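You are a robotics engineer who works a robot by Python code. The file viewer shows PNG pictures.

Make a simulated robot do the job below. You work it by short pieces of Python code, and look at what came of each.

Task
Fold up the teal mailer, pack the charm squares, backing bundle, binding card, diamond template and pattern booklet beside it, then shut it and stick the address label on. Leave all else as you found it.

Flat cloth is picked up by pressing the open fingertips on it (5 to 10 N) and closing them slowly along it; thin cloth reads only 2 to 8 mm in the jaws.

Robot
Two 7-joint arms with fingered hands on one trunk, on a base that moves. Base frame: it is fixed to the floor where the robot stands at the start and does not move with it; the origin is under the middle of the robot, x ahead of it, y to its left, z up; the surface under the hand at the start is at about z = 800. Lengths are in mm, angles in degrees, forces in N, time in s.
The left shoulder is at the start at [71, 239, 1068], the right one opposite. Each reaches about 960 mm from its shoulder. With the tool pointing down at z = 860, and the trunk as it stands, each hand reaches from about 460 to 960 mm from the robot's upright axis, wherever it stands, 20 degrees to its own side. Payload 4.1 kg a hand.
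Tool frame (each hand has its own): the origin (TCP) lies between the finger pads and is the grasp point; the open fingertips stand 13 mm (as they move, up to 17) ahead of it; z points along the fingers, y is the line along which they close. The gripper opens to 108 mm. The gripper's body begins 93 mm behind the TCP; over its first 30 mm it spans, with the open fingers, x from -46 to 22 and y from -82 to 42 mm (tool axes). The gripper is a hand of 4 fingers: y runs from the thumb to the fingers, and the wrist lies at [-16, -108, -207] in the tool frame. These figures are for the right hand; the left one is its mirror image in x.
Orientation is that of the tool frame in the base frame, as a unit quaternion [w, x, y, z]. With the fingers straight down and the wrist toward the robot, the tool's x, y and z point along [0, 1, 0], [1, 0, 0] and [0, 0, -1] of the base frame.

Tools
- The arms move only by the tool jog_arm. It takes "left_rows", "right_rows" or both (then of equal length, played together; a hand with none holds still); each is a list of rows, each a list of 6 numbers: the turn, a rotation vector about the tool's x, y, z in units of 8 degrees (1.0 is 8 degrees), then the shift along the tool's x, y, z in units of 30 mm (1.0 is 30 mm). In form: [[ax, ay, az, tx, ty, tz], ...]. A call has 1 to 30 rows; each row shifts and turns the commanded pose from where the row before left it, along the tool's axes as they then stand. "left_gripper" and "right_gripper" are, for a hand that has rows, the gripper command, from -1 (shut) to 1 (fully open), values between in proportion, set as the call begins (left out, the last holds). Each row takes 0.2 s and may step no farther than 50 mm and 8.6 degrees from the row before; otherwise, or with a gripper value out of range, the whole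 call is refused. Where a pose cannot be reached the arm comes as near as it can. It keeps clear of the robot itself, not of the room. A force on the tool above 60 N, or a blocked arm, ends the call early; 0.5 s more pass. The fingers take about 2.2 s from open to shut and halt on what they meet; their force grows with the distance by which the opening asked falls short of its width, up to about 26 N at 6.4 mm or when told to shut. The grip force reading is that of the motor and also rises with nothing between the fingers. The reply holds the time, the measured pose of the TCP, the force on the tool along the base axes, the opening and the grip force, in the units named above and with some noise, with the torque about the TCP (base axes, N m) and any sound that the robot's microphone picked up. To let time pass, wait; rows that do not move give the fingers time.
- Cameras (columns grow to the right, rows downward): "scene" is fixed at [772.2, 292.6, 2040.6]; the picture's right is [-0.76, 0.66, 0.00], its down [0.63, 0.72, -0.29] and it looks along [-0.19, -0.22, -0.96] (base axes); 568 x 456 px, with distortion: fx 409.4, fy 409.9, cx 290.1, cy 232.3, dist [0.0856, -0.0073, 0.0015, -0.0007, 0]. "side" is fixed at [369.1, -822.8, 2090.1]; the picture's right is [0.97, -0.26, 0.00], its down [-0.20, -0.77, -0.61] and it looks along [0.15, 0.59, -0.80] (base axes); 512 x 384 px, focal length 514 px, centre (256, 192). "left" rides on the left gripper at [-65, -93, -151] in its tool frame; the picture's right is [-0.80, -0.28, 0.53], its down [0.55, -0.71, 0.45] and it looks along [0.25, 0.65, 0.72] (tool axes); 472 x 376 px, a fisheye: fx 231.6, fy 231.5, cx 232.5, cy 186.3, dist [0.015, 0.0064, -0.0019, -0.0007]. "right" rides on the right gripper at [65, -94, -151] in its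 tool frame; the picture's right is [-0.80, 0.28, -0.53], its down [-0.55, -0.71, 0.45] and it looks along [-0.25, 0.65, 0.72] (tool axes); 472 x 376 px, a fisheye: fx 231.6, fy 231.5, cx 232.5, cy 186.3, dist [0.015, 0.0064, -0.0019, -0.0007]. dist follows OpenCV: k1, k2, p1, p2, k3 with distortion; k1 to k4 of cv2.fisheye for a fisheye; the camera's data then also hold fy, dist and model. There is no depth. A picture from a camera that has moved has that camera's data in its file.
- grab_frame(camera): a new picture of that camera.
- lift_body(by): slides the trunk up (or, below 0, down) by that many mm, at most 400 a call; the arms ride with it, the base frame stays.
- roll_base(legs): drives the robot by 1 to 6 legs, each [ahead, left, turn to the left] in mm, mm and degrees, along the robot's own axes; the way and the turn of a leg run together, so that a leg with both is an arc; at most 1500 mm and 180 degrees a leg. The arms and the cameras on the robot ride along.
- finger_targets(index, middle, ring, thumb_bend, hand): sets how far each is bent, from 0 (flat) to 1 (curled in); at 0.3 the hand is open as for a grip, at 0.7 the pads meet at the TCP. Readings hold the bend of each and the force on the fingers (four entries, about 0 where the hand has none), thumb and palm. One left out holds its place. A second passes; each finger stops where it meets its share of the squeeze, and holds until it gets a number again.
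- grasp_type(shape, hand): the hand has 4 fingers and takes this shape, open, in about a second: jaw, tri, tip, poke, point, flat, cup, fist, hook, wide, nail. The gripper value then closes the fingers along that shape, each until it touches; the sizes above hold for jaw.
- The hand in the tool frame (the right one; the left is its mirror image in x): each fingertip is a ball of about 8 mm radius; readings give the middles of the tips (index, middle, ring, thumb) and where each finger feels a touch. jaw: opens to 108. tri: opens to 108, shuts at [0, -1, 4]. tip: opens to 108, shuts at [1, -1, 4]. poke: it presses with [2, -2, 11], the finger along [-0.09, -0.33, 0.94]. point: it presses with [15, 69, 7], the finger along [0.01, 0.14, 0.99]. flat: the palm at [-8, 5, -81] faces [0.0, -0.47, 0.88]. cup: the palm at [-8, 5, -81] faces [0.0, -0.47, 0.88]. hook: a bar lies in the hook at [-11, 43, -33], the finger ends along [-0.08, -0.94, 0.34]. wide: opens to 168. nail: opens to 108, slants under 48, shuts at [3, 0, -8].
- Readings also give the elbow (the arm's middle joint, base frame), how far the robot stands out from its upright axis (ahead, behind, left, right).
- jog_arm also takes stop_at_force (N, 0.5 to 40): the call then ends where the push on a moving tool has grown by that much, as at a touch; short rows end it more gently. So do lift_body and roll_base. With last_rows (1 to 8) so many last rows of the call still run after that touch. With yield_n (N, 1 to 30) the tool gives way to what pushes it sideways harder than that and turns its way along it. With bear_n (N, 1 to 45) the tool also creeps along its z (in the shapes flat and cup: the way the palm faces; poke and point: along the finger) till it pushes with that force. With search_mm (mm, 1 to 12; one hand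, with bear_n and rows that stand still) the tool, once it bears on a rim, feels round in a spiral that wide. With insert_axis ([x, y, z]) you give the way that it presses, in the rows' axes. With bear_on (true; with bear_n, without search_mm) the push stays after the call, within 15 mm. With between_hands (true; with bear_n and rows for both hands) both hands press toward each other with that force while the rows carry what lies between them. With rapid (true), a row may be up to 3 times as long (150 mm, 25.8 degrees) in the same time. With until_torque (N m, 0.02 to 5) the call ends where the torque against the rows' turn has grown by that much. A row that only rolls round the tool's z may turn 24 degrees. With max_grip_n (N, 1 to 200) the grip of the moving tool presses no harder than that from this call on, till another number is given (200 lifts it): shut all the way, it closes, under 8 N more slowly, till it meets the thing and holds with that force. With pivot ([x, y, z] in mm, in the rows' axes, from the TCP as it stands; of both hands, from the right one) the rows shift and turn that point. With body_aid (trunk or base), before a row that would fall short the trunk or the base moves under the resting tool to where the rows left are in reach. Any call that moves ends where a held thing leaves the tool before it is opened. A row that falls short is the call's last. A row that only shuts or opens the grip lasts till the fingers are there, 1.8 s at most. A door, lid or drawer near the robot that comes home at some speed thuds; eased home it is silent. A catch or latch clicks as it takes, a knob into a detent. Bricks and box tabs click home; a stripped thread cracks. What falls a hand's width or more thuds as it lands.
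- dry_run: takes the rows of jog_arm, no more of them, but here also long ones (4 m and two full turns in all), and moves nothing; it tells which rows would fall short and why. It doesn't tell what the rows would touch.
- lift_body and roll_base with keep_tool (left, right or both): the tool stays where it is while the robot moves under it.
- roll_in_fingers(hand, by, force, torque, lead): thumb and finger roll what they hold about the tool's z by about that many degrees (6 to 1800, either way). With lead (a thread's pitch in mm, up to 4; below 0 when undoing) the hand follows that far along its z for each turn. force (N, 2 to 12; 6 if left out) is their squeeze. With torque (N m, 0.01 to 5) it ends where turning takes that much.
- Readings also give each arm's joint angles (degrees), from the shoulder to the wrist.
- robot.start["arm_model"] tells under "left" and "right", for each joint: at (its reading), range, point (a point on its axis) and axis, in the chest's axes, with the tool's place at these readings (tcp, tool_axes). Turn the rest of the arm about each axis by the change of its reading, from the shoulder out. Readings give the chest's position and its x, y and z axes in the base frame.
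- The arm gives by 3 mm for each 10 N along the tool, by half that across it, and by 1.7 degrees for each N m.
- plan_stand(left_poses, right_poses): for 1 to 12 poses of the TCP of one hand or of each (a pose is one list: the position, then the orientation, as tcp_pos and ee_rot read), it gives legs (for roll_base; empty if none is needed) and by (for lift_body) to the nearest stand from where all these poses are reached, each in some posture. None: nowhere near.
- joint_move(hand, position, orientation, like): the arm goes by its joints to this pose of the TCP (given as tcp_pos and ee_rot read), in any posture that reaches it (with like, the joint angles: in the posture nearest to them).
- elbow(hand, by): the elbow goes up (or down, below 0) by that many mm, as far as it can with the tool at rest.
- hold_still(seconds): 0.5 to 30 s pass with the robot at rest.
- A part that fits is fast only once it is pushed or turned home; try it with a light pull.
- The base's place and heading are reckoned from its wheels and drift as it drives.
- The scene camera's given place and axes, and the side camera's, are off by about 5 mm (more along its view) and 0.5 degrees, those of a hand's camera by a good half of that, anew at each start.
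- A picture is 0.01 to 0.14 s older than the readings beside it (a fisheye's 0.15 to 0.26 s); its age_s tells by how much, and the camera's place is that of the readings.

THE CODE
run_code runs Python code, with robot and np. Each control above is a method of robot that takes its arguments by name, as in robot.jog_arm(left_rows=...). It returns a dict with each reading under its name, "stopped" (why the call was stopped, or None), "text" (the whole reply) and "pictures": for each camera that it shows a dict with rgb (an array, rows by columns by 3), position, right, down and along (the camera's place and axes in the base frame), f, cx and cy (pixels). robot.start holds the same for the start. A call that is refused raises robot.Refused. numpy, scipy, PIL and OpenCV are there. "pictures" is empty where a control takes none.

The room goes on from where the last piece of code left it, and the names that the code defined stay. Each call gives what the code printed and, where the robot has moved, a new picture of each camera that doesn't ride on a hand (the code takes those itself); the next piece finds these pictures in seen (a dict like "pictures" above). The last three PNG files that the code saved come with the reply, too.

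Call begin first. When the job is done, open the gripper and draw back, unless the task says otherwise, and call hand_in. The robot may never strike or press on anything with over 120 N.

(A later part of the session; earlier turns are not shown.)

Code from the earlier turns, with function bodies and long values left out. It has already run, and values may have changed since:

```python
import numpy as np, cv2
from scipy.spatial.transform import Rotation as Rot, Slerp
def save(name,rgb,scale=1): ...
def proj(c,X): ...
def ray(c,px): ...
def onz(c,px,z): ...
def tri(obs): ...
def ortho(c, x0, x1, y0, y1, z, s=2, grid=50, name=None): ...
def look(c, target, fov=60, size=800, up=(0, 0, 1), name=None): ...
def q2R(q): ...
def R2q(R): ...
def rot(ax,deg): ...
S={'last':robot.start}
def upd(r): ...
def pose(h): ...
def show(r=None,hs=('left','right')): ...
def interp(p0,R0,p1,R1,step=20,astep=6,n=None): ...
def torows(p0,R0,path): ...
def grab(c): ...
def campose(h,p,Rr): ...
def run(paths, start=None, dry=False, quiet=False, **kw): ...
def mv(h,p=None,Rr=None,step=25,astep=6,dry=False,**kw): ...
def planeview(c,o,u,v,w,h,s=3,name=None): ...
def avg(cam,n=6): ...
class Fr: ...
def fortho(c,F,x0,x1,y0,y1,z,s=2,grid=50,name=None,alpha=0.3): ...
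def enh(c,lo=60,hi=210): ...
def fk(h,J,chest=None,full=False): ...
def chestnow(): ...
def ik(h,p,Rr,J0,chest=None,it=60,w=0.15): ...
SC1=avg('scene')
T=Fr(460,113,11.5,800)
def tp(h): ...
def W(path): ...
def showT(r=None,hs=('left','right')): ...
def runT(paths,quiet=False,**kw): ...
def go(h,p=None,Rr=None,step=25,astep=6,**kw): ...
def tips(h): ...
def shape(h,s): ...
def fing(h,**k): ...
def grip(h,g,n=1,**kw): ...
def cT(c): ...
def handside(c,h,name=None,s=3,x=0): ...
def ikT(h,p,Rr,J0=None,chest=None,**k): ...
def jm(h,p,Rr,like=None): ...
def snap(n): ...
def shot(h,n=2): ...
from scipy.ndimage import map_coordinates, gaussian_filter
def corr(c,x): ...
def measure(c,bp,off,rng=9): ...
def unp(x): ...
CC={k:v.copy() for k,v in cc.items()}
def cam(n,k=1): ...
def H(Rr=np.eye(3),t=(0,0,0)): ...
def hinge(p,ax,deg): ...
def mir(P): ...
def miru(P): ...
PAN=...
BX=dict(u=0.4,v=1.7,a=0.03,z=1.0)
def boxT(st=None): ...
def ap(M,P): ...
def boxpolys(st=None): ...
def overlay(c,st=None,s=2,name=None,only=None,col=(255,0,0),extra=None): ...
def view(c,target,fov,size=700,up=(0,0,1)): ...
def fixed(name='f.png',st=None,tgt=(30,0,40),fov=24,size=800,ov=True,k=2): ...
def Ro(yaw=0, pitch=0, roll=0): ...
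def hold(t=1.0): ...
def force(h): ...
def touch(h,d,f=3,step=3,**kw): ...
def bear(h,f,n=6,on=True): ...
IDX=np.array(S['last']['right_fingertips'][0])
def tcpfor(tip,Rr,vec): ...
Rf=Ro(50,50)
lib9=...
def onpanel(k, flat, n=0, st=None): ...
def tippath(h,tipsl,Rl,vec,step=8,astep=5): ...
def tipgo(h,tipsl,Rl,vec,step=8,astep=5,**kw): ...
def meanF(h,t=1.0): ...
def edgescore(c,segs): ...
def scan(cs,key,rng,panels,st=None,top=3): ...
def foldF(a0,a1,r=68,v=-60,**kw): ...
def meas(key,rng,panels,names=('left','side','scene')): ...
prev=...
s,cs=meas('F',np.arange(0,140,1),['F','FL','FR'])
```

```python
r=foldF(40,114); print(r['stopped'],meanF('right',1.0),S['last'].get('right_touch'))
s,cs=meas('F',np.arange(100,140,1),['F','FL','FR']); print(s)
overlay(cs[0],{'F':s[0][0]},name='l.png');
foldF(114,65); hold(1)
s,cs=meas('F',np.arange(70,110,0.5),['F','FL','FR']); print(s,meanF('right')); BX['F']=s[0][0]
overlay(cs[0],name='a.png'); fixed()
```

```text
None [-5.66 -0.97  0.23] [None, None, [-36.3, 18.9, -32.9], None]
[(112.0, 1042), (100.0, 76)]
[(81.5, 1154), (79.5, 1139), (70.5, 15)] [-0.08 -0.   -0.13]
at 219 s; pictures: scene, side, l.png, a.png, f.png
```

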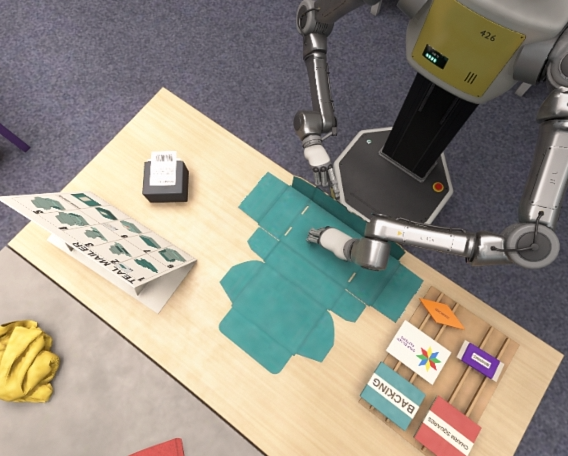

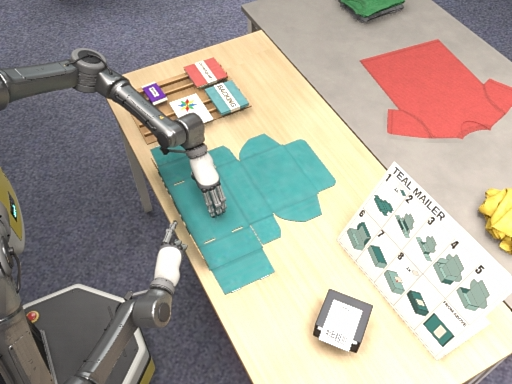

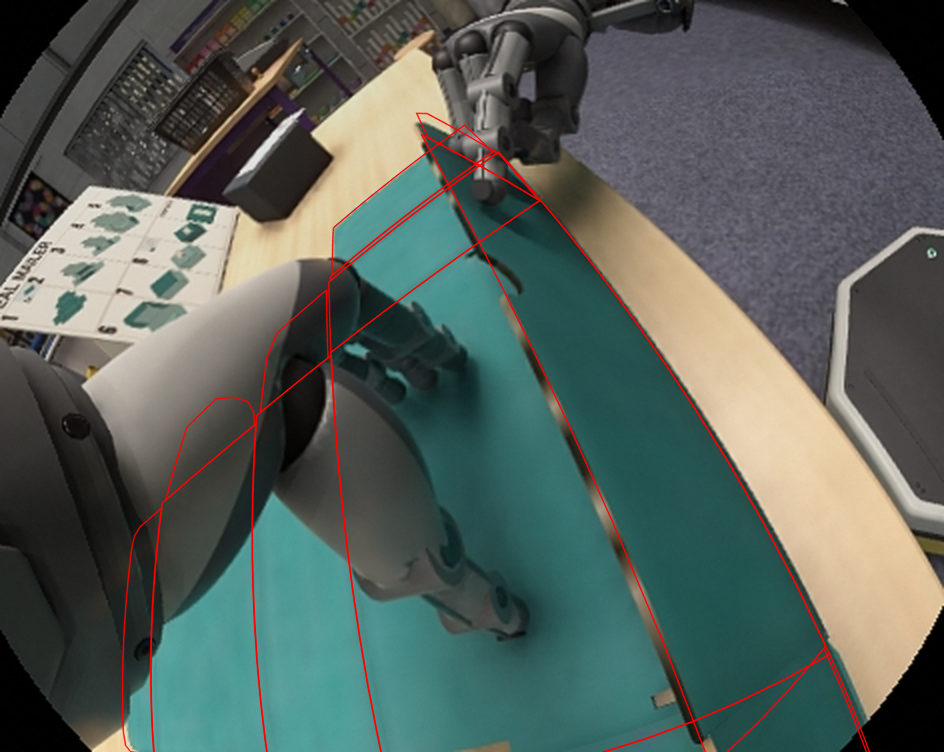

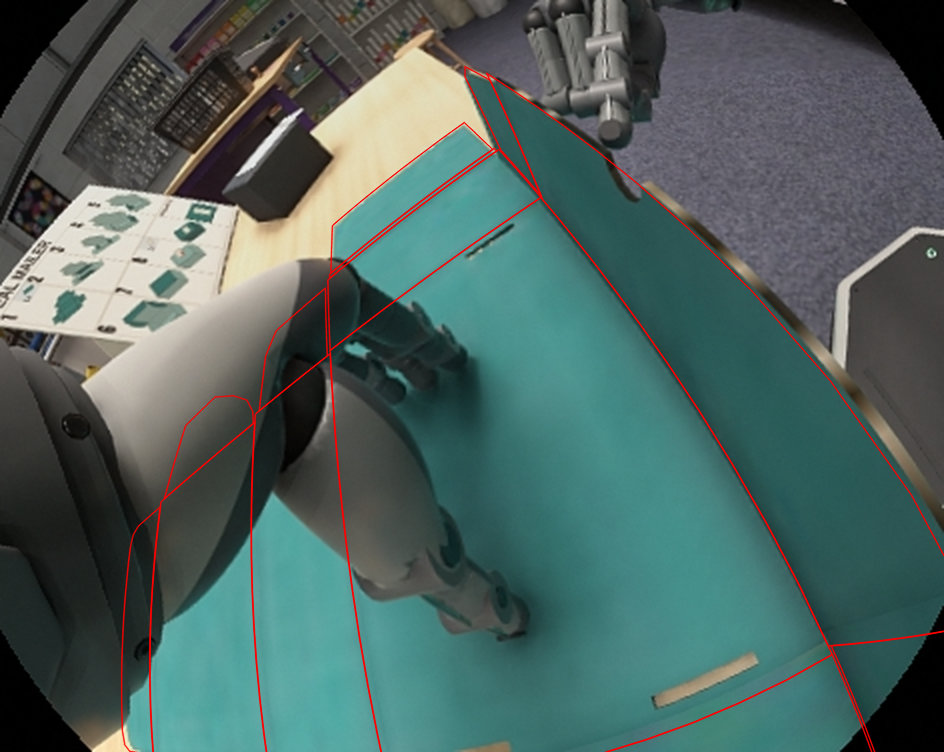

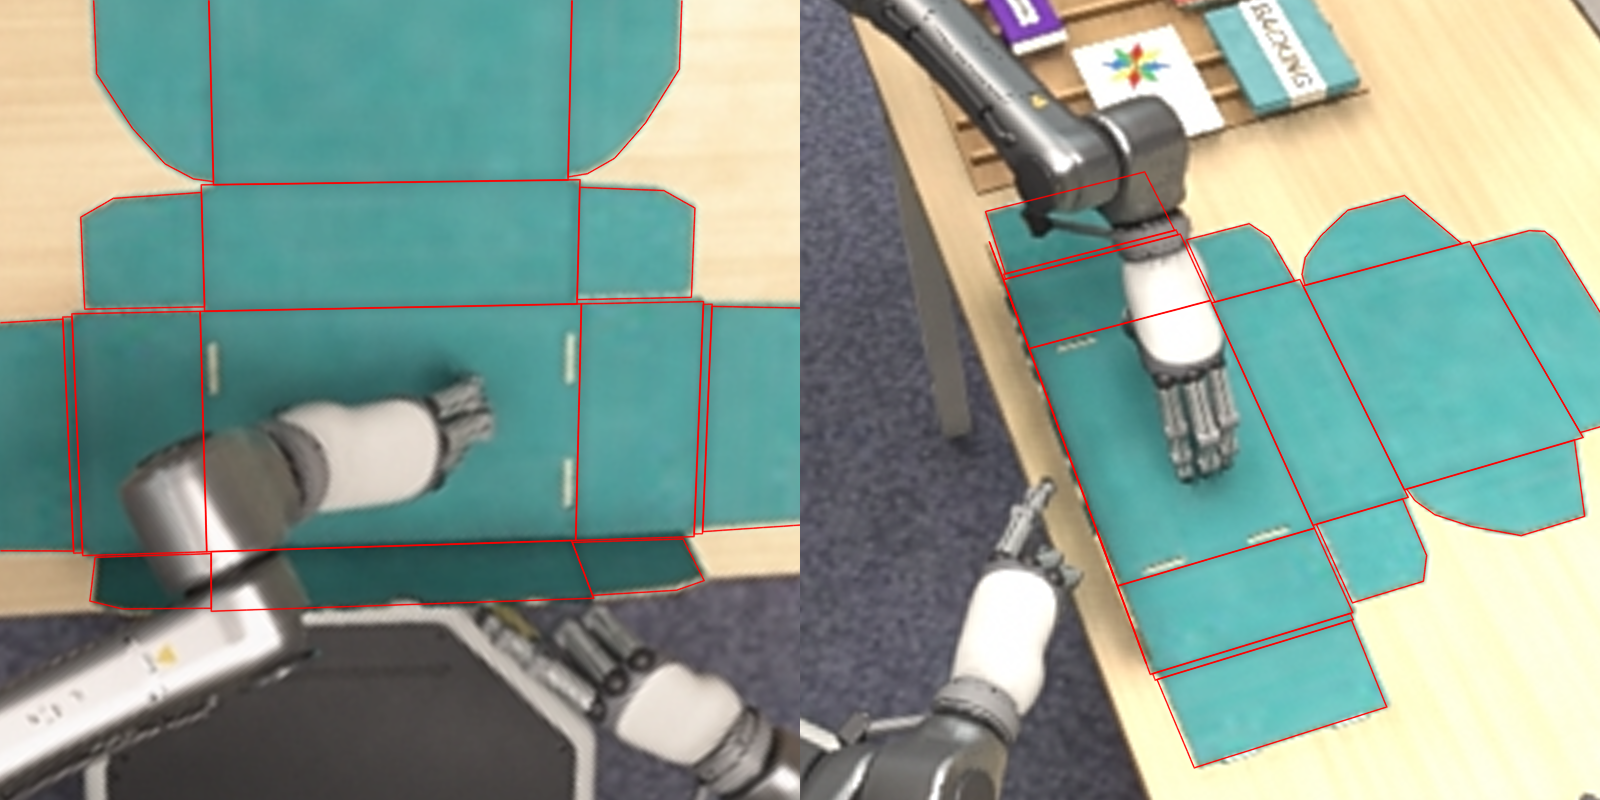

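```python
lib10=r'''
def _itp(tab,b):
    ks=sorted(tab); A=np.array([tab[k] for k in ks],float)
    return np.array([np.interp(b,ks,A[:,i]) for i in range(A.shape[1])]).reshape(-1,2)
# (y,z) of PIP, DIP, tip for each bend
_I={0:[72,-55,92,-32,101,-21],0.27:[56,-41,65,-13,68,-1],0.3:[48,-36,57,-10,62,4],0.5:[36,-35,36,-8,35,4],0.7:[23,-35,14,-8,8,4],0.85:[18,-36,-6,-22,-17,-28],1.0:[14,-38,-12,-36,-14,-54]}
_M={0:[79,-58,102,-35,115,-21],0.3:[68,-45,70,-15,62,4],0.5:[55,-38,48,-10,35,4],0.7:[40,-35,24,-8,8,4],0.8:[37,-34,10,-18,-10,-14],0.93:[35,-34,5,-34,-4,-51],1.0:[27,-35,-3,-40,-8,-61]}
_T={0:[-55,-56,-73,-25,-83,-8],0.3:[-44,-52,-55,-17,-60,2],0.7:[-30,-48,-15,-15,-8,3],0.8:[-26,-48,-10,-16,5,0],1.0:[-18,-50,11,-25,35,-29]}
def handcaps(h,b=(0.3,0.3,0.3,0.3),xi=9):
    C=[]
    for nm,tab,bb,x,mcp,dz in (('idx',_I,b[0],xi,(12,30,-90),0),('mid',_M,b[1],-10,(-10,35,-92),0),('ring',_M,b[2],-28,(-30,31,-93),-4)):
        q=_itp(tab,bb); Pq=[mcp]+[(x+(mcp[0]-x)*f,y-(3 if nm=='ring' and f>0 else 0),z+dz) for (y,z),f in zip(q,(0.45,0.15,0))]
        C+=[(nm+'1',Pq[0],Pq[1],10.5),(nm+'2',Pq[1],Pq[2],9.5),(nm+'3',Pq[2],Pq[3],8.3)]
    q=_itp(_T,b[3]); xt=np.interp(b[3],[0,0.3,0.7,1],[-10,-7,1,11]); Pq=[(5,-30,-100)]+[(5+(xt-5)*f,y,z) for (y,z),f in zip(q,(0.45,0.8,1))]
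    C+=[('th1',Pq[0],(np.array(Pq[1])*.8+np.array(Pq[0])*.2),16),('th2',Pq[1],Pq[2],10.5),('th3',Pq[2],Pq[3],8.5)]
    for x in (6,-12,-30): C.append(('palm',(x,27,-94),(x*0.7-3,-48,-128),17))
    C+=[('flange',(-16,-62,-147),(-16,-85,-177),38),('wrist',(-16,-108,-207),(-16,-108,-207),62),('cam',(65,-96,-155),(65,-102,-168),20),('cam',(65,-102,-168),(0,-80,-165),8)]
    pts=[];rad=[];nm=[]
    for n,a,b_,r in C:
        a=np.array(a,float);b_=np.array(b_,float);k=max(1,int(np.ceil(np.linalg.norm(b_-a)/(r*0.8)))+1)
        for t in np.linspace(0,1,k): pts.append(a+(b_-a)*t);rad.append(r);nm.append(n)
    pts=np.array(pts)
    if h=='left': pts[:,0]*=-1
    return pts,np.array(rad),np.array(nm)
SHP={'point':((0.27,1,1,1),14),'jaw':((.3,.3,.3,.3),9),'shut':((.7,.7,.7,.7),9),'three':((.3,.3,.3,1),9),'flat':((0,0,0,1),11)}
def hcap(h,s): return handcaps(h,*SHP[s]) if isinstance(s,str) else handcaps(h,s)
def polydist(X,M,poly):
    q=(X-M[:3,3])@M[:3,:3]; Pq=np.array(poly,float); A=Pq; Bq=np.roll(Pq,-1,0); D=Bq-A
    w=q[:,None,:2]-A[None]; t=np.clip((w*D).sum(2)/(D*D).sum(1),0,1); d=np.linalg.norm(w-t[...,None]*D,axis=2).min(1)
    cr=D[None,:,0]*w[...,1]-D[None,:,1]*w[...,0]; ins=(cr>=0).all(1)|(cr<=0).all(1)
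    return np.hypot(np.where(ins,0,d),q[:,2])-1.5
def boxdist(X,c,half,Rr=np.eye(3)):
    q=np.abs((X-np.array(c,float))@Rr)-half; return np.linalg.norm(np.maximum(q,0),axis=1)+np.minimum(q.max(1),0)
OBS={'table':((240,0,-20),(358,800,20),rot('z',1.3)),'tray':((120,475,25),(210,160,25),np.eye(3)),'disp':((150,-525,50),(65,60,55),rot('z',40)),
     'card':((470,-475,130),(85,215,130),rot('z',5.5)),'cardlow':((370,-490,55),(55,215,55),rot('z',5.5))}
def clear(h,p,Rr,s,st=None,skip=(),other=None,n=4,obs=None):
    pts,rad,nm=hcap(h,s) if not isinstance(s,list) else s; X=p+pts@Rr.T; Ms=boxT(st); out=[]
    ds={k:polydist(X,Ms[k],PAN[k][3])-rad for k in PAN}
    for k,(c,hf,Rb) in (OBS if obs is None else obs).items(): ds[k]=boxdist(X,c,np.array(hf,float),Rb)-rad
    if other is not None:
        Y,ry=other; ds['other']=(np.linalg.norm(X[:,None]-Y[None],axis=2)-ry[None]).min(1)-rad
    for k,d in ds.items():
        d=d.copy()
        for a,b in skip:
            if b==k or b=='*': d[nm==a]=999
        i=d.argmin(); out.append((round(float(d[i])),str(nm[i]),k))
    out.sort(); return out[:n]
def handnow(h,s=None):
    p,Rr=tp(h); pts,rad,nm=hcap(h,s if s is not None else tuple(S['last'][h+'_bend'])); return p+pts@Rr.T,rad
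'''
open('lib10.py','w').write(lib10); exec(lib10)
for Rr in (Ro(50,50),Ro(20,30)):
    t=onpanel('F',(-152,-60),-9.5,{'F':120}); print(clear('right',tcpfor(t,Rr,IDX),Rr,'point',{'F':120},skip=[('idx3','F')],other=handnow('left')), ikT('right',tcpfor(t,Rr,IDX),Rr))
t=onpanel('F',(-152,-60),-9.5,{'F':60});print(ikT('right',tcpfor(t,Rr,IDX),Rr))
print(clear('left',*tp('left'),'jaw',{'F':124},skip=[(a,b) for a in ('idx3','mid3','ring3','th3','idx2','mid2','ring2','th2') for b in ('base','table')]))
c=cam('left'); overlay(c,name='a.png',only=[],extra=handnow('right','point')[0]);
```

```text
[(-4, 'ring1', 'FR'), (-1, 'ring1', 'F'), (21, 'th1', 'table'), (24, 'mid2', 'R')] (array([  3.48003963,  38.52384127, -45.31026539, 101.74316406,   0.62062454,  11.80195128,  28.07281364]), np.float64(2.929451575225114e-13), np.float64(42.25683594444118))
[(10, 'idx2', 'F'), (37, 'ring1', 'FR'), (42, 'idx3', 'other'), (48, 'th2', 'table')] (array([ -3.71059022,  26.21141118, -45.45814336, 120.56526998, -26.84992589, -43.24524618,  46.45452731]), np.float64(2.6291520994995345e-13), np.float64(23.43473001690151))
(array([-13.23179247,  27.31320038, -47.95740421, 124.4562788 , -36.28867711, -40.47807638,  49.30201177]), np.float64(2.0458176834284133e-13), np.float64(19.543721198914255))
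[(20, 'idx1', 'F'), (37, 'idx1', 'base'), (41, 'idx1', 'table'), (41, 'ring3', 'B')]
at 219 s; pictures: a.png
```

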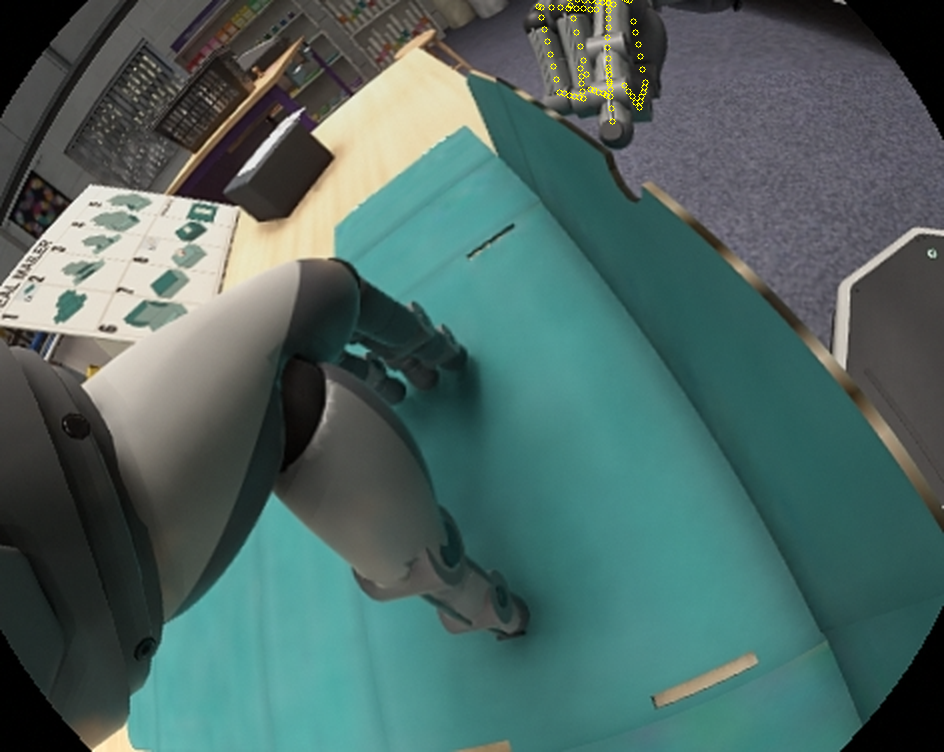

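```python
Rf=Ro(25,30)
tipgo('right',[onpanel('F',(-152,-60),-9.5,{'F':62})],Rf,IDX,quiet=True)
r=foldF(62,119); print(r['stopped'],meanF('right',1.0),S['last'].get('right_touch'))
s,cs=meas('F',np.arange(100,140,1),['F','FL','FR']); print(s)
overlay(cs[0],{'F':s[0][0]},name='l.png');
foldF(119,70); hold(1)
s,cs=meas('F',np.arange(70,110,0.5),['F','FL','FR']); print(s,meanF('right')); BX['F']=s[0][0]
overlay(cs[0],name='a.png'); overlay(cam('right'),name='r.png');
```

```text
None [-3.72 -0.65 -0.35] [[10.9, 74.5, 6.0], None, None, None]
[(110.0, 602), (120.0, 594), (100.0, -490)]
[(87.0, 1476), (82.5, 1330), (70.0, -329)] [ 0.03 -0.18  0.17]
at 231 s; pictures: scene, side, l.png, a.png, r.png
```

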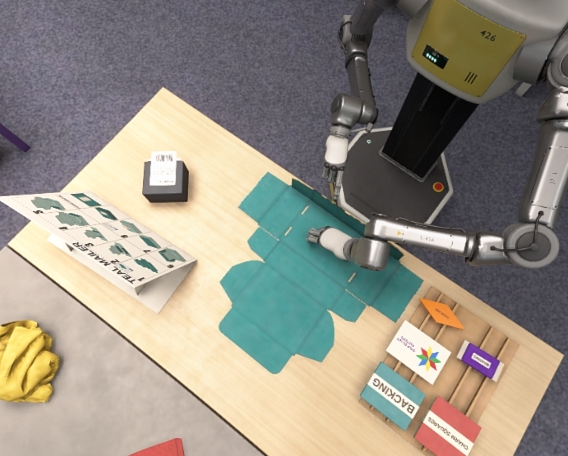

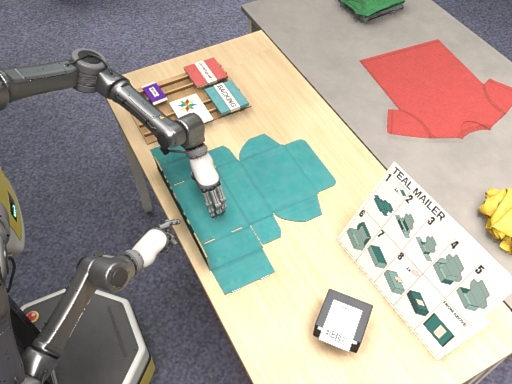

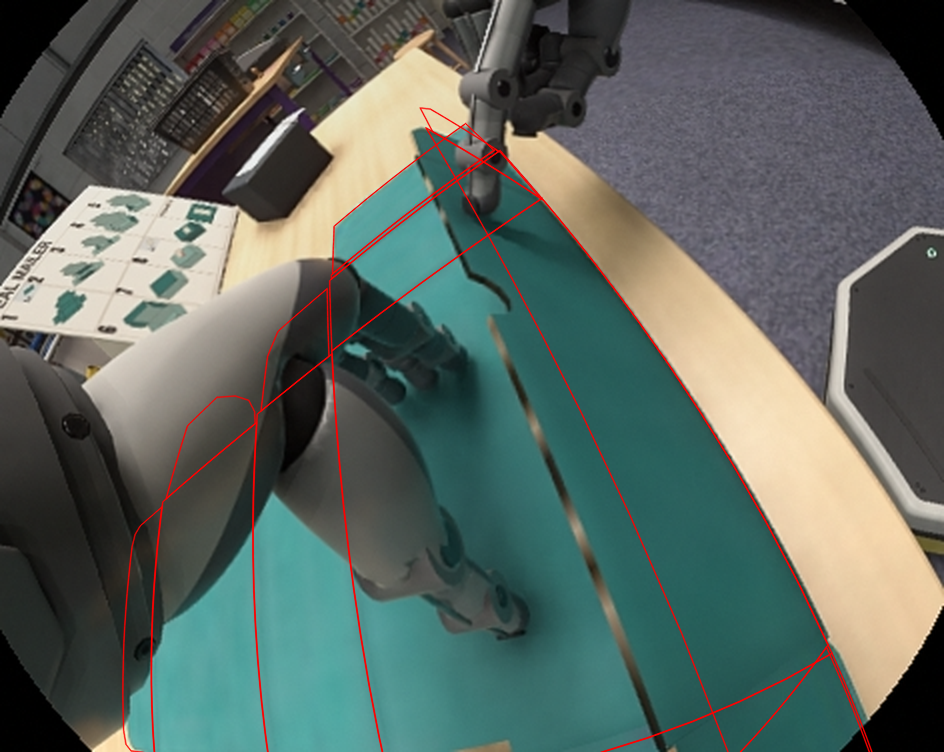

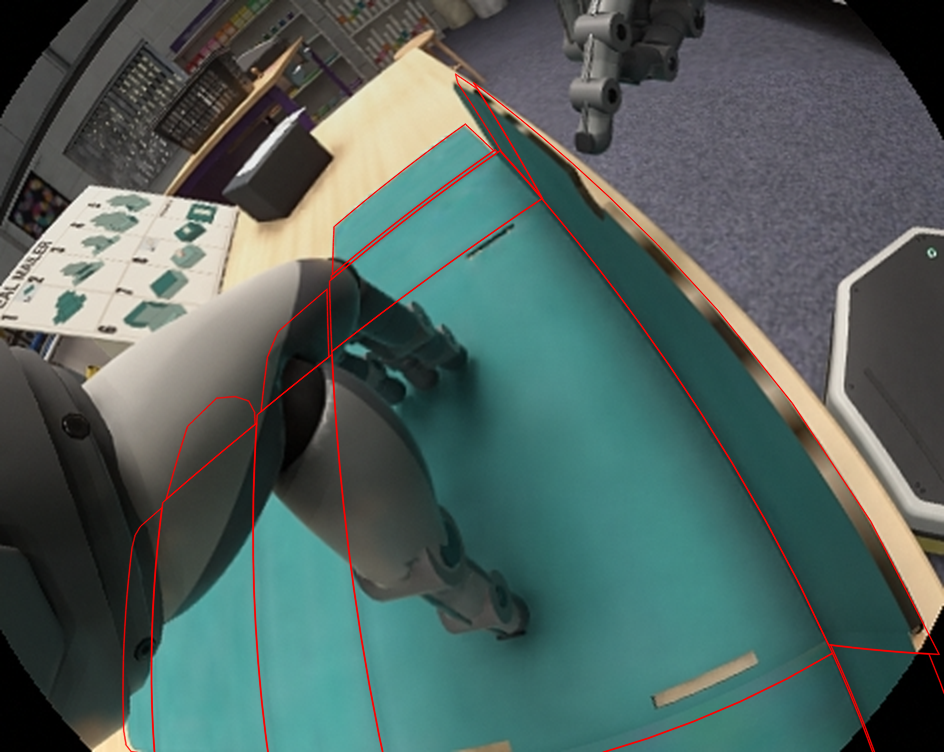

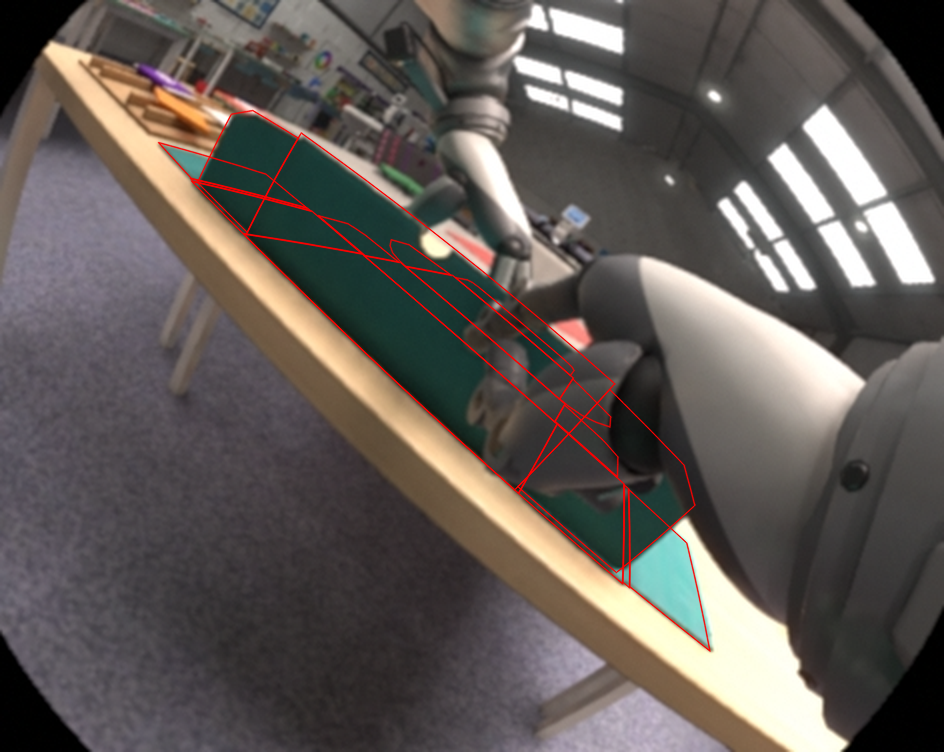

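```python
BX['F']=88.
def plancheck(h,seq,s,vec=None,other=None,skip=(),J0=None,n=3):
    J=J0 if J0 is not None else S['last'][h+'_joint angles']
    for t,Rr,st in seq:
        p=tcpfor(t,Rr,vec) if vec is not None else np.array(t,float)
        J,e,m=ikT(h,p,Rr,J,it=40)
        print(np.round(t).astype(int),clear(h,p,Rr,s,st,skip=skip,other=other,n=n),J.round().astype(int),round(e,1),round(m))
st0=dict(u=-45,v=-10,a=-90)
LI=IDX*[-1,1,1]; LM=np.array([9.8,62,4.2])
Rh=Ro(-90,20); th=onpanel('base',(5,-35),9.5,st0); ph=tcpfor(th,Rh,LM)
pts_,rad_,nm_=hcap('left','three'); oth=(ph+pts_@Rh.T,rad_)
tipskip=[(a,b) for a in ('idx3','mid3','ring3','th3','idx2','mid2','ring2') for b in ('base','table')]
plancheck('left',[(th,Rh,dict(st0,B=a)) for a in (0,125,130)],'three',LM,skip=tipskip)
seq=[]
for a,v,yw,pt,n in ((0,-190,35,75,-22),(0,-108,35,75,-22),(0,-108,35,75,-9.5),(15,-108,35,70,-9.5),(30,-95,40,65,-9.5),(45,-70,50,60,-9.5),(60,-50,55,50,-9.5),(90,-40,65,40,-9.5),(122,-40,70,30,-9.5)):
    st=dict(st0,B=a); seq.append((onpanel('B',(152,v),n,st),Ro(yw,pt),st))
plancheck('right',seq,'point',IDX,other=oth,skip=[('idx3','B')])
for a in range(0,-91,-10):
    f=-a/90; st=dict(u=-35-10*f,v=-15+5*f,a=a); Pq=boxpolys(st); X=np.concatenate([np.linspace(q[i],q[(i+1)%len(q)],8) for q in Pq.values() for i in range(len(q))])
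    print(a,'tray',round(316-X[:,1].max()),'card corner',round(np.linalg.norm(X[:,:2]-[297,-285],axis=1).min()),'disp',round(np.linalg.norm(X[:,:2]-[170,-441],axis=1).min()))
fortho(corr(SC1,CC['scene']),T,-200,550,-750,750,0,s=1,name='a.png');
```

```text
[-80 -15  12] [(-10, 'palm', 'F'), (7, 'th2', 'base'), (11, 'th2', 'table')] [ 33  43 -54 106  91 -43 -49] 0.0 38
[-80 -15  12] [(-10, 'palm', 'F'), (7, 'th2', 'base'), (11, 'th2', 'table')] [ 29  40 -48 106  88 -48 -49] 0.0 38
[-80 -15  12] [(-10, 'palm', 'F'), (7, 'th2', 'base'), (11, 'th2', 'table')] [ 28  39 -46 106  87 -50 -49] 0.0 38
[-235 -162  -20] [(12, 'idx3', 'BR'), (45, 'ring1', 'DR'), (63, 'idx3', 'R')] [-20  24 -35  77   3  65   6] 0.0 46
[-153 -162  -20] [(10, 'idx2', 'B'), (11, 'idx1', 'DR'), (11, 'idx2', 'BR')] [ -9  26 -40  73  13  62   4] 0.0 49
[-153 -162   -8] [(-2, 'idx1', 'DR'), (-2, 'idx2', 'B'), (-2, 'idx2', 'BR')] [ -9  29 -43  77  17  60   1] 0.0 52
[-153 -162   10] [(-1, 'idx2', 'B'), (0, 'idx2', 'BR'), (1, 'idx2', 'DR')] [-12  34 -43  89  21  50  -2] 0.0 54
[-140 -158   28] [(0, 'idx2', 'B'), (2, 'idx2', 'lid'), (4, 'idx2', 'DR')] [-10  40 -45  96  23  41   0] 0.0 48
[-115 -149   43] [(3, 'idx2', 'B'), (4, 'idx2', 'lid'), (6, 'ring2', 'table')] [ -1  48 -50  96  20  38  10] 0.0 48
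[ -95 -136   56] [(4, 'idx2', 'B'), (5, 'idx2', 'lid'), (18, 'ring2', 'table')] [  5  54 -53 102  17  25  19] 0.0 42
[ -85 -104   70] [(8, 'idx2', 'B'), (8, 'idx3', 'lid'), (42, 'th2', 'table')] [ 21  60 -65 104   9  20  35] 0.0 40
[-85 -66  65] [(9, 'idx3', 'lid'), (11, 'idx2', 'B'), (42, 'idx3', 'other')] [ 34  61 -78 106   0  12  49] 0.0 38
0 tray 34 card corner 88 disp 181
-10 tray 24 card corner 80 disp 195
-20 tray 24 card corner 34 disp 148
-30 tray 33 card corner 20 disp 124
-40 tray 51 card corner 27 disp 94
-50 tray 78 card corner 22 disp 62
-60 tray 112 card corner 49 disp 72
-70 tray 153 card corner 85 disp 72
-80 tray 199 card corner 104 disp 67
-90 tray 239 card corner 153 disp 112
at 231 s; pictures: a.png
```

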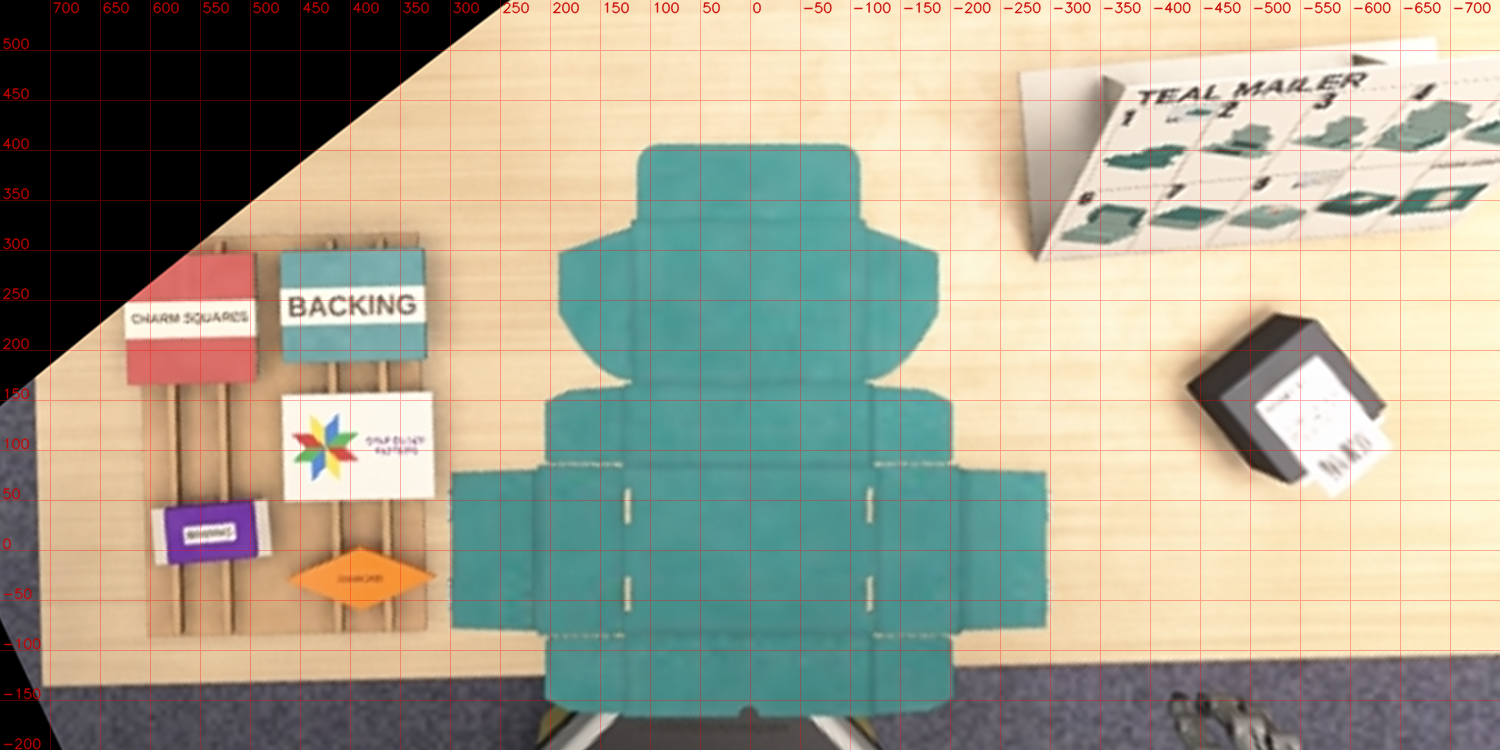

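```python
for pt in (0,5,10):
  for uu in (-5,5,15):
    Rh=Ro(-90,pt); th=onpanel('base',(uu,-35),9.5,st0); print(pt,uu,clear('left',tcpfor(th,Rh,LM),Rh,'three',dict(st0,B=125),skip=tipskip))
tipgo('right',[[-200,-200,150],[-150,-330,220]],Ro(30,20),IDX,step=25,quiet=True)
go('left',[2,15,40],Ro(-88,0),quiet=True)
go('left',[5,5,40],Ro(-45,0),quiet=True)
print(clear('left',np.array([5,2,14.]),Ro(0,1),'jaw',skip=tipskip))
go('left',[6,2,22],Ro(0,1.0),quiet=True); touch('left',[0,0,-12],2,step=2,quiet=True); bear('left',7,8)
p0,R0=tp('left')
r=runT({'left':interp(p0,R0,p0+[-45,-20,0],R0,step=4)},bear_n=7,bear_on=True)
def fitpose(cs,rngs=((6,1),(6,1),(4,0.5)),panels=None,it=2):
    panels=panels or list(PAN)
    for i in range(it):
        for k,(w,d) in zip(('u','v','a'),rngs):
            BX[k]=scan(cs,k,BX[k]+np.arange(-w,w+1e-6,d/(i+1)),panels)[0][0]
    print({k:round(BX[k],1) for k in 'uva'})
BX['u']-=45;BX['v']-=20
cs=[cam('scene',2),cam('side',2),cam('left')]; fitpose(cs); fixed(fov=32); overlay(cs[2],name='l.png');
```

```text
0 -5 [(-17, 'th1', 'F'), (21, 'palm', 'lid'), (22, 'wrist', 'tuck'), (24, 'mid1', 'B')]
0 5 [(-10, 'th1', 'F'), (13, 'palm', 'lid'), (14, 'wrist', 'tuck'), (15, 'mid1', 'B')]
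0 15 [(0, 'th1', 'F'), (5, 'palm', 'lid'), (6, 'mid1', 'B'), (6, 'wrist', 'tuck')]
5 -5 [(-11, 'th1', 'F'), (22, 'th2', 'base'), (26, 'mid1', 'lid'), (26, 'th2', 'table')]
5 5 [(-17, 'th1', 'F'), (17, 'mid1', 'lid'), (19, 'mid1', 'B'), (22, 'th2', 'base')]
5 15 [(-9, 'th1', 'F'), (9, 'mid1', 'B'), (9, 'mid1', 'lid'), (22, 'th2', 'base')]
10 -5 [(-11, 'th2', 'F'), (17, 'th2', 'base'), (21, 'th2', 'table'), (29, 'mid1', 'lid')]
10 5 [(-16, 'th1', 'F'), (17, 'th2', 'base'), (21, 'mid1', 'lid'), (21, 'th2', 'table')]
10 15 [(-16, 'th1', 'F'), (13, 'mid1', 'B'), (13, 'mid1', 'lid'), (17, 'th2', 'base')]
[(10, 'mid3', 'B'), (16, 'th2', 'base'), (19, 'th3', 'F'), (20, 'th2', 'table')]
t 243.7 stopped: None
  left p [ 6.5  0.8 13.1] F [-1.4 -0.6  6.9] w 104.7 ff [0.0, 5.7, 0.0, 0.1, 0.9, 0.0] J [ 40  21 -64 100   7 -84  76]
   left_mean force [-1.19, -0.14, 6.17]
   left_still pressing with 7
   left_touch [None, [12.2, 64.3, 12.4], None, [8.4, -62.2, 8.4]]
   right_mean force [-0.08, 0.09, 0.21]
t 246.7 stopped: None
  left p [-37.5 -18.1  14.2] F [3.4 1.  7.9] w 100.8 ff [0.1, 3.6, 0.0, 0.0, 7.0, 0.1] J [ 37  19 -66 105   4 -90  78]
   left_still pressing with 7
   left_touch [None, [10.0, 63.1, 13.0], None, [3.8, -62.2, 5.9]]
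{'u': -38.6, 'v': -7.3, 'a': 1.0}
at 249 s; pictures: scene, side, f.png, l.png
```

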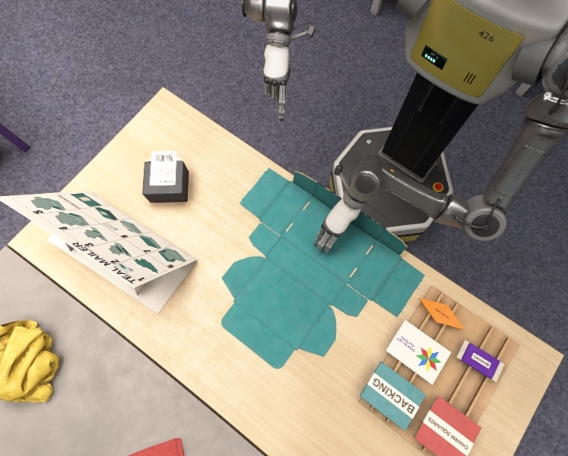

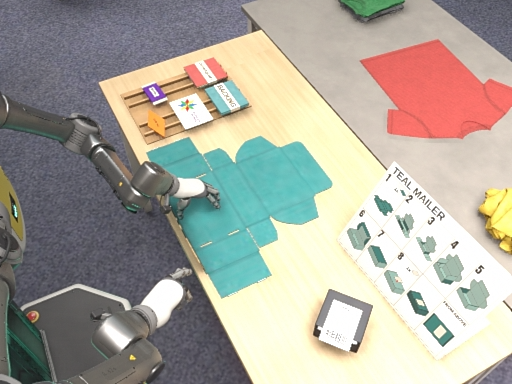

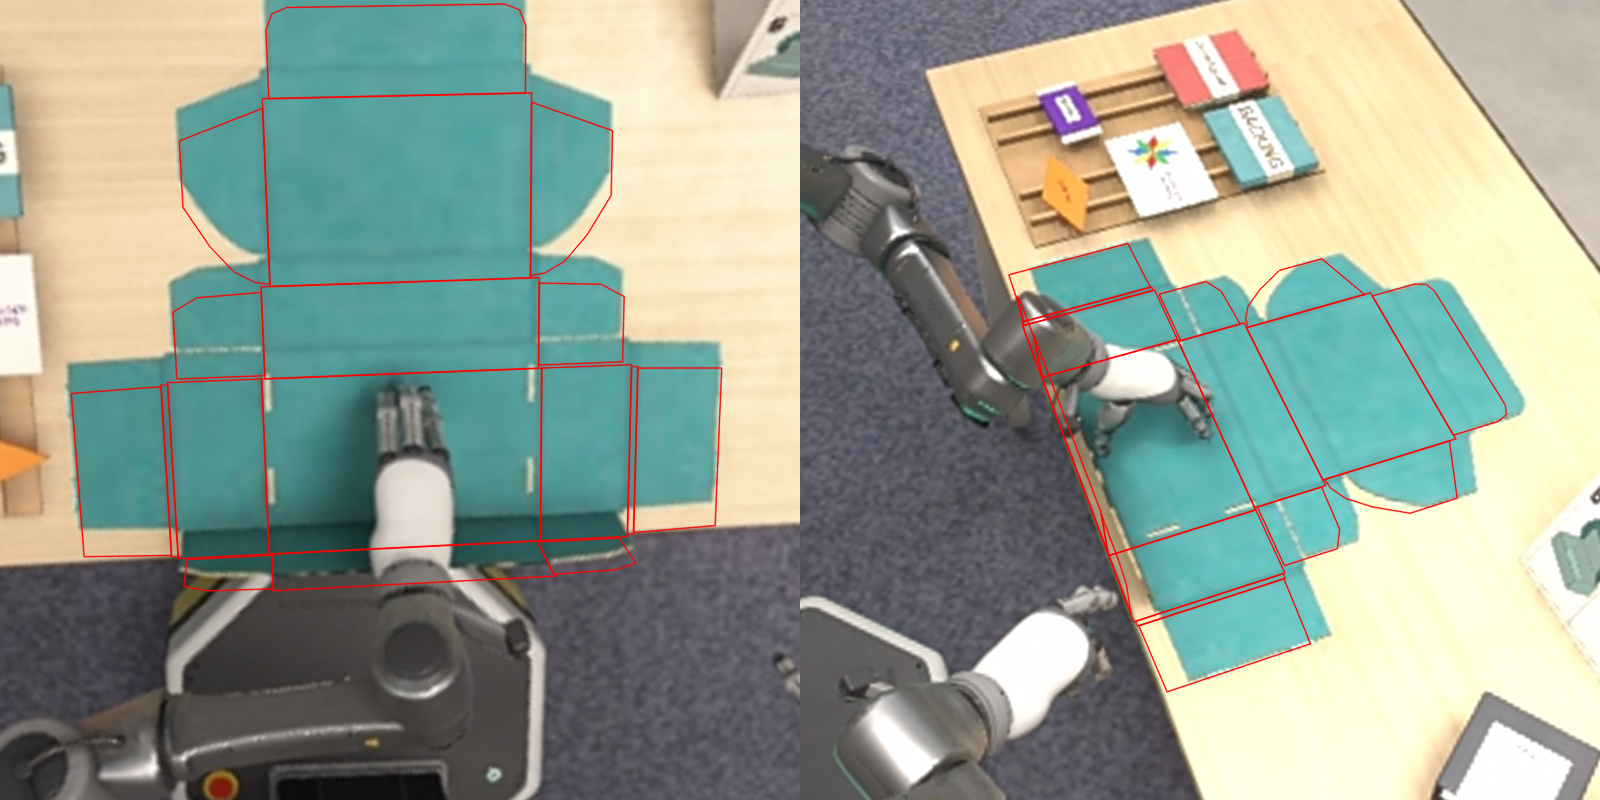

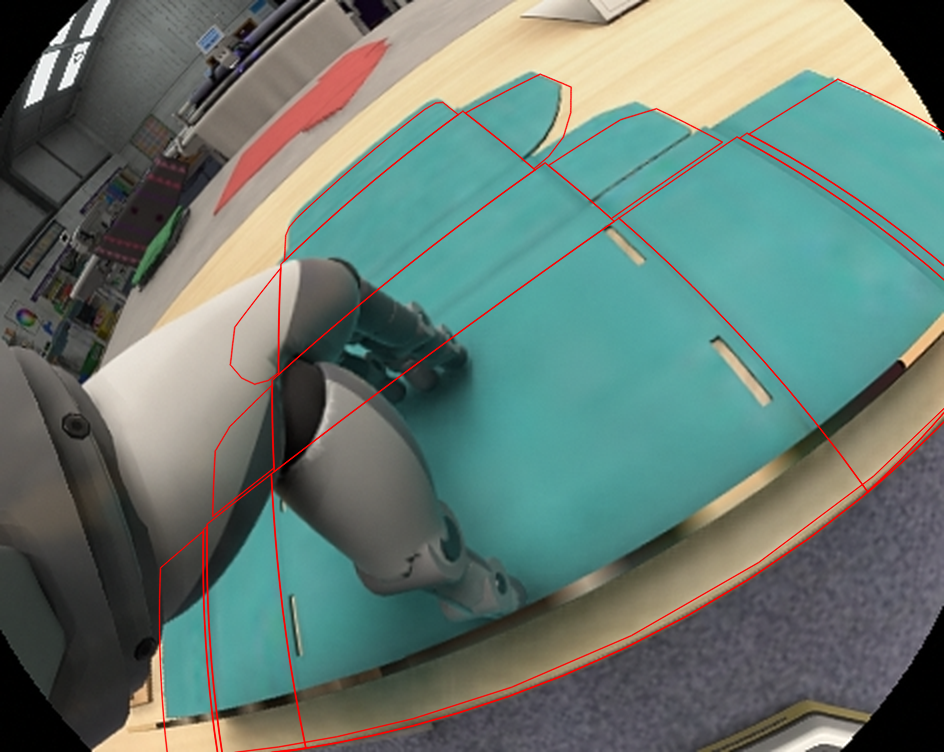

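```python
p0,R0=tp('left'); go('left',p0+[6,0,6],R0,quiet=True); go('left',p0+[25,0,30],R0,quiet=True); go('left',p0+[25,0,130],R0,quiet=True); shape('left','jaw')
go('left',[-60,150,200],Ro(-20),quiet=True)
BX['u']=-14
cs=[cam('scene',2),cam('side',2),cam('left')]; fitpose(cs,((12,1),(8,1),(3,0.5)),it=3); print(scan(cs,'F',np.arange(70,110,0.5),['F','FL','FR'])); fixed(fov=32); overlay(cs[2],name='l.png');
```

```text
{'u': -17.5, 'v': -6.6, 'a': 1.0}
[(81.0, 1991), (70.0, 202), (107.5, -409)]
at 257 s; pictures: scene, side, f.png, l.png
```

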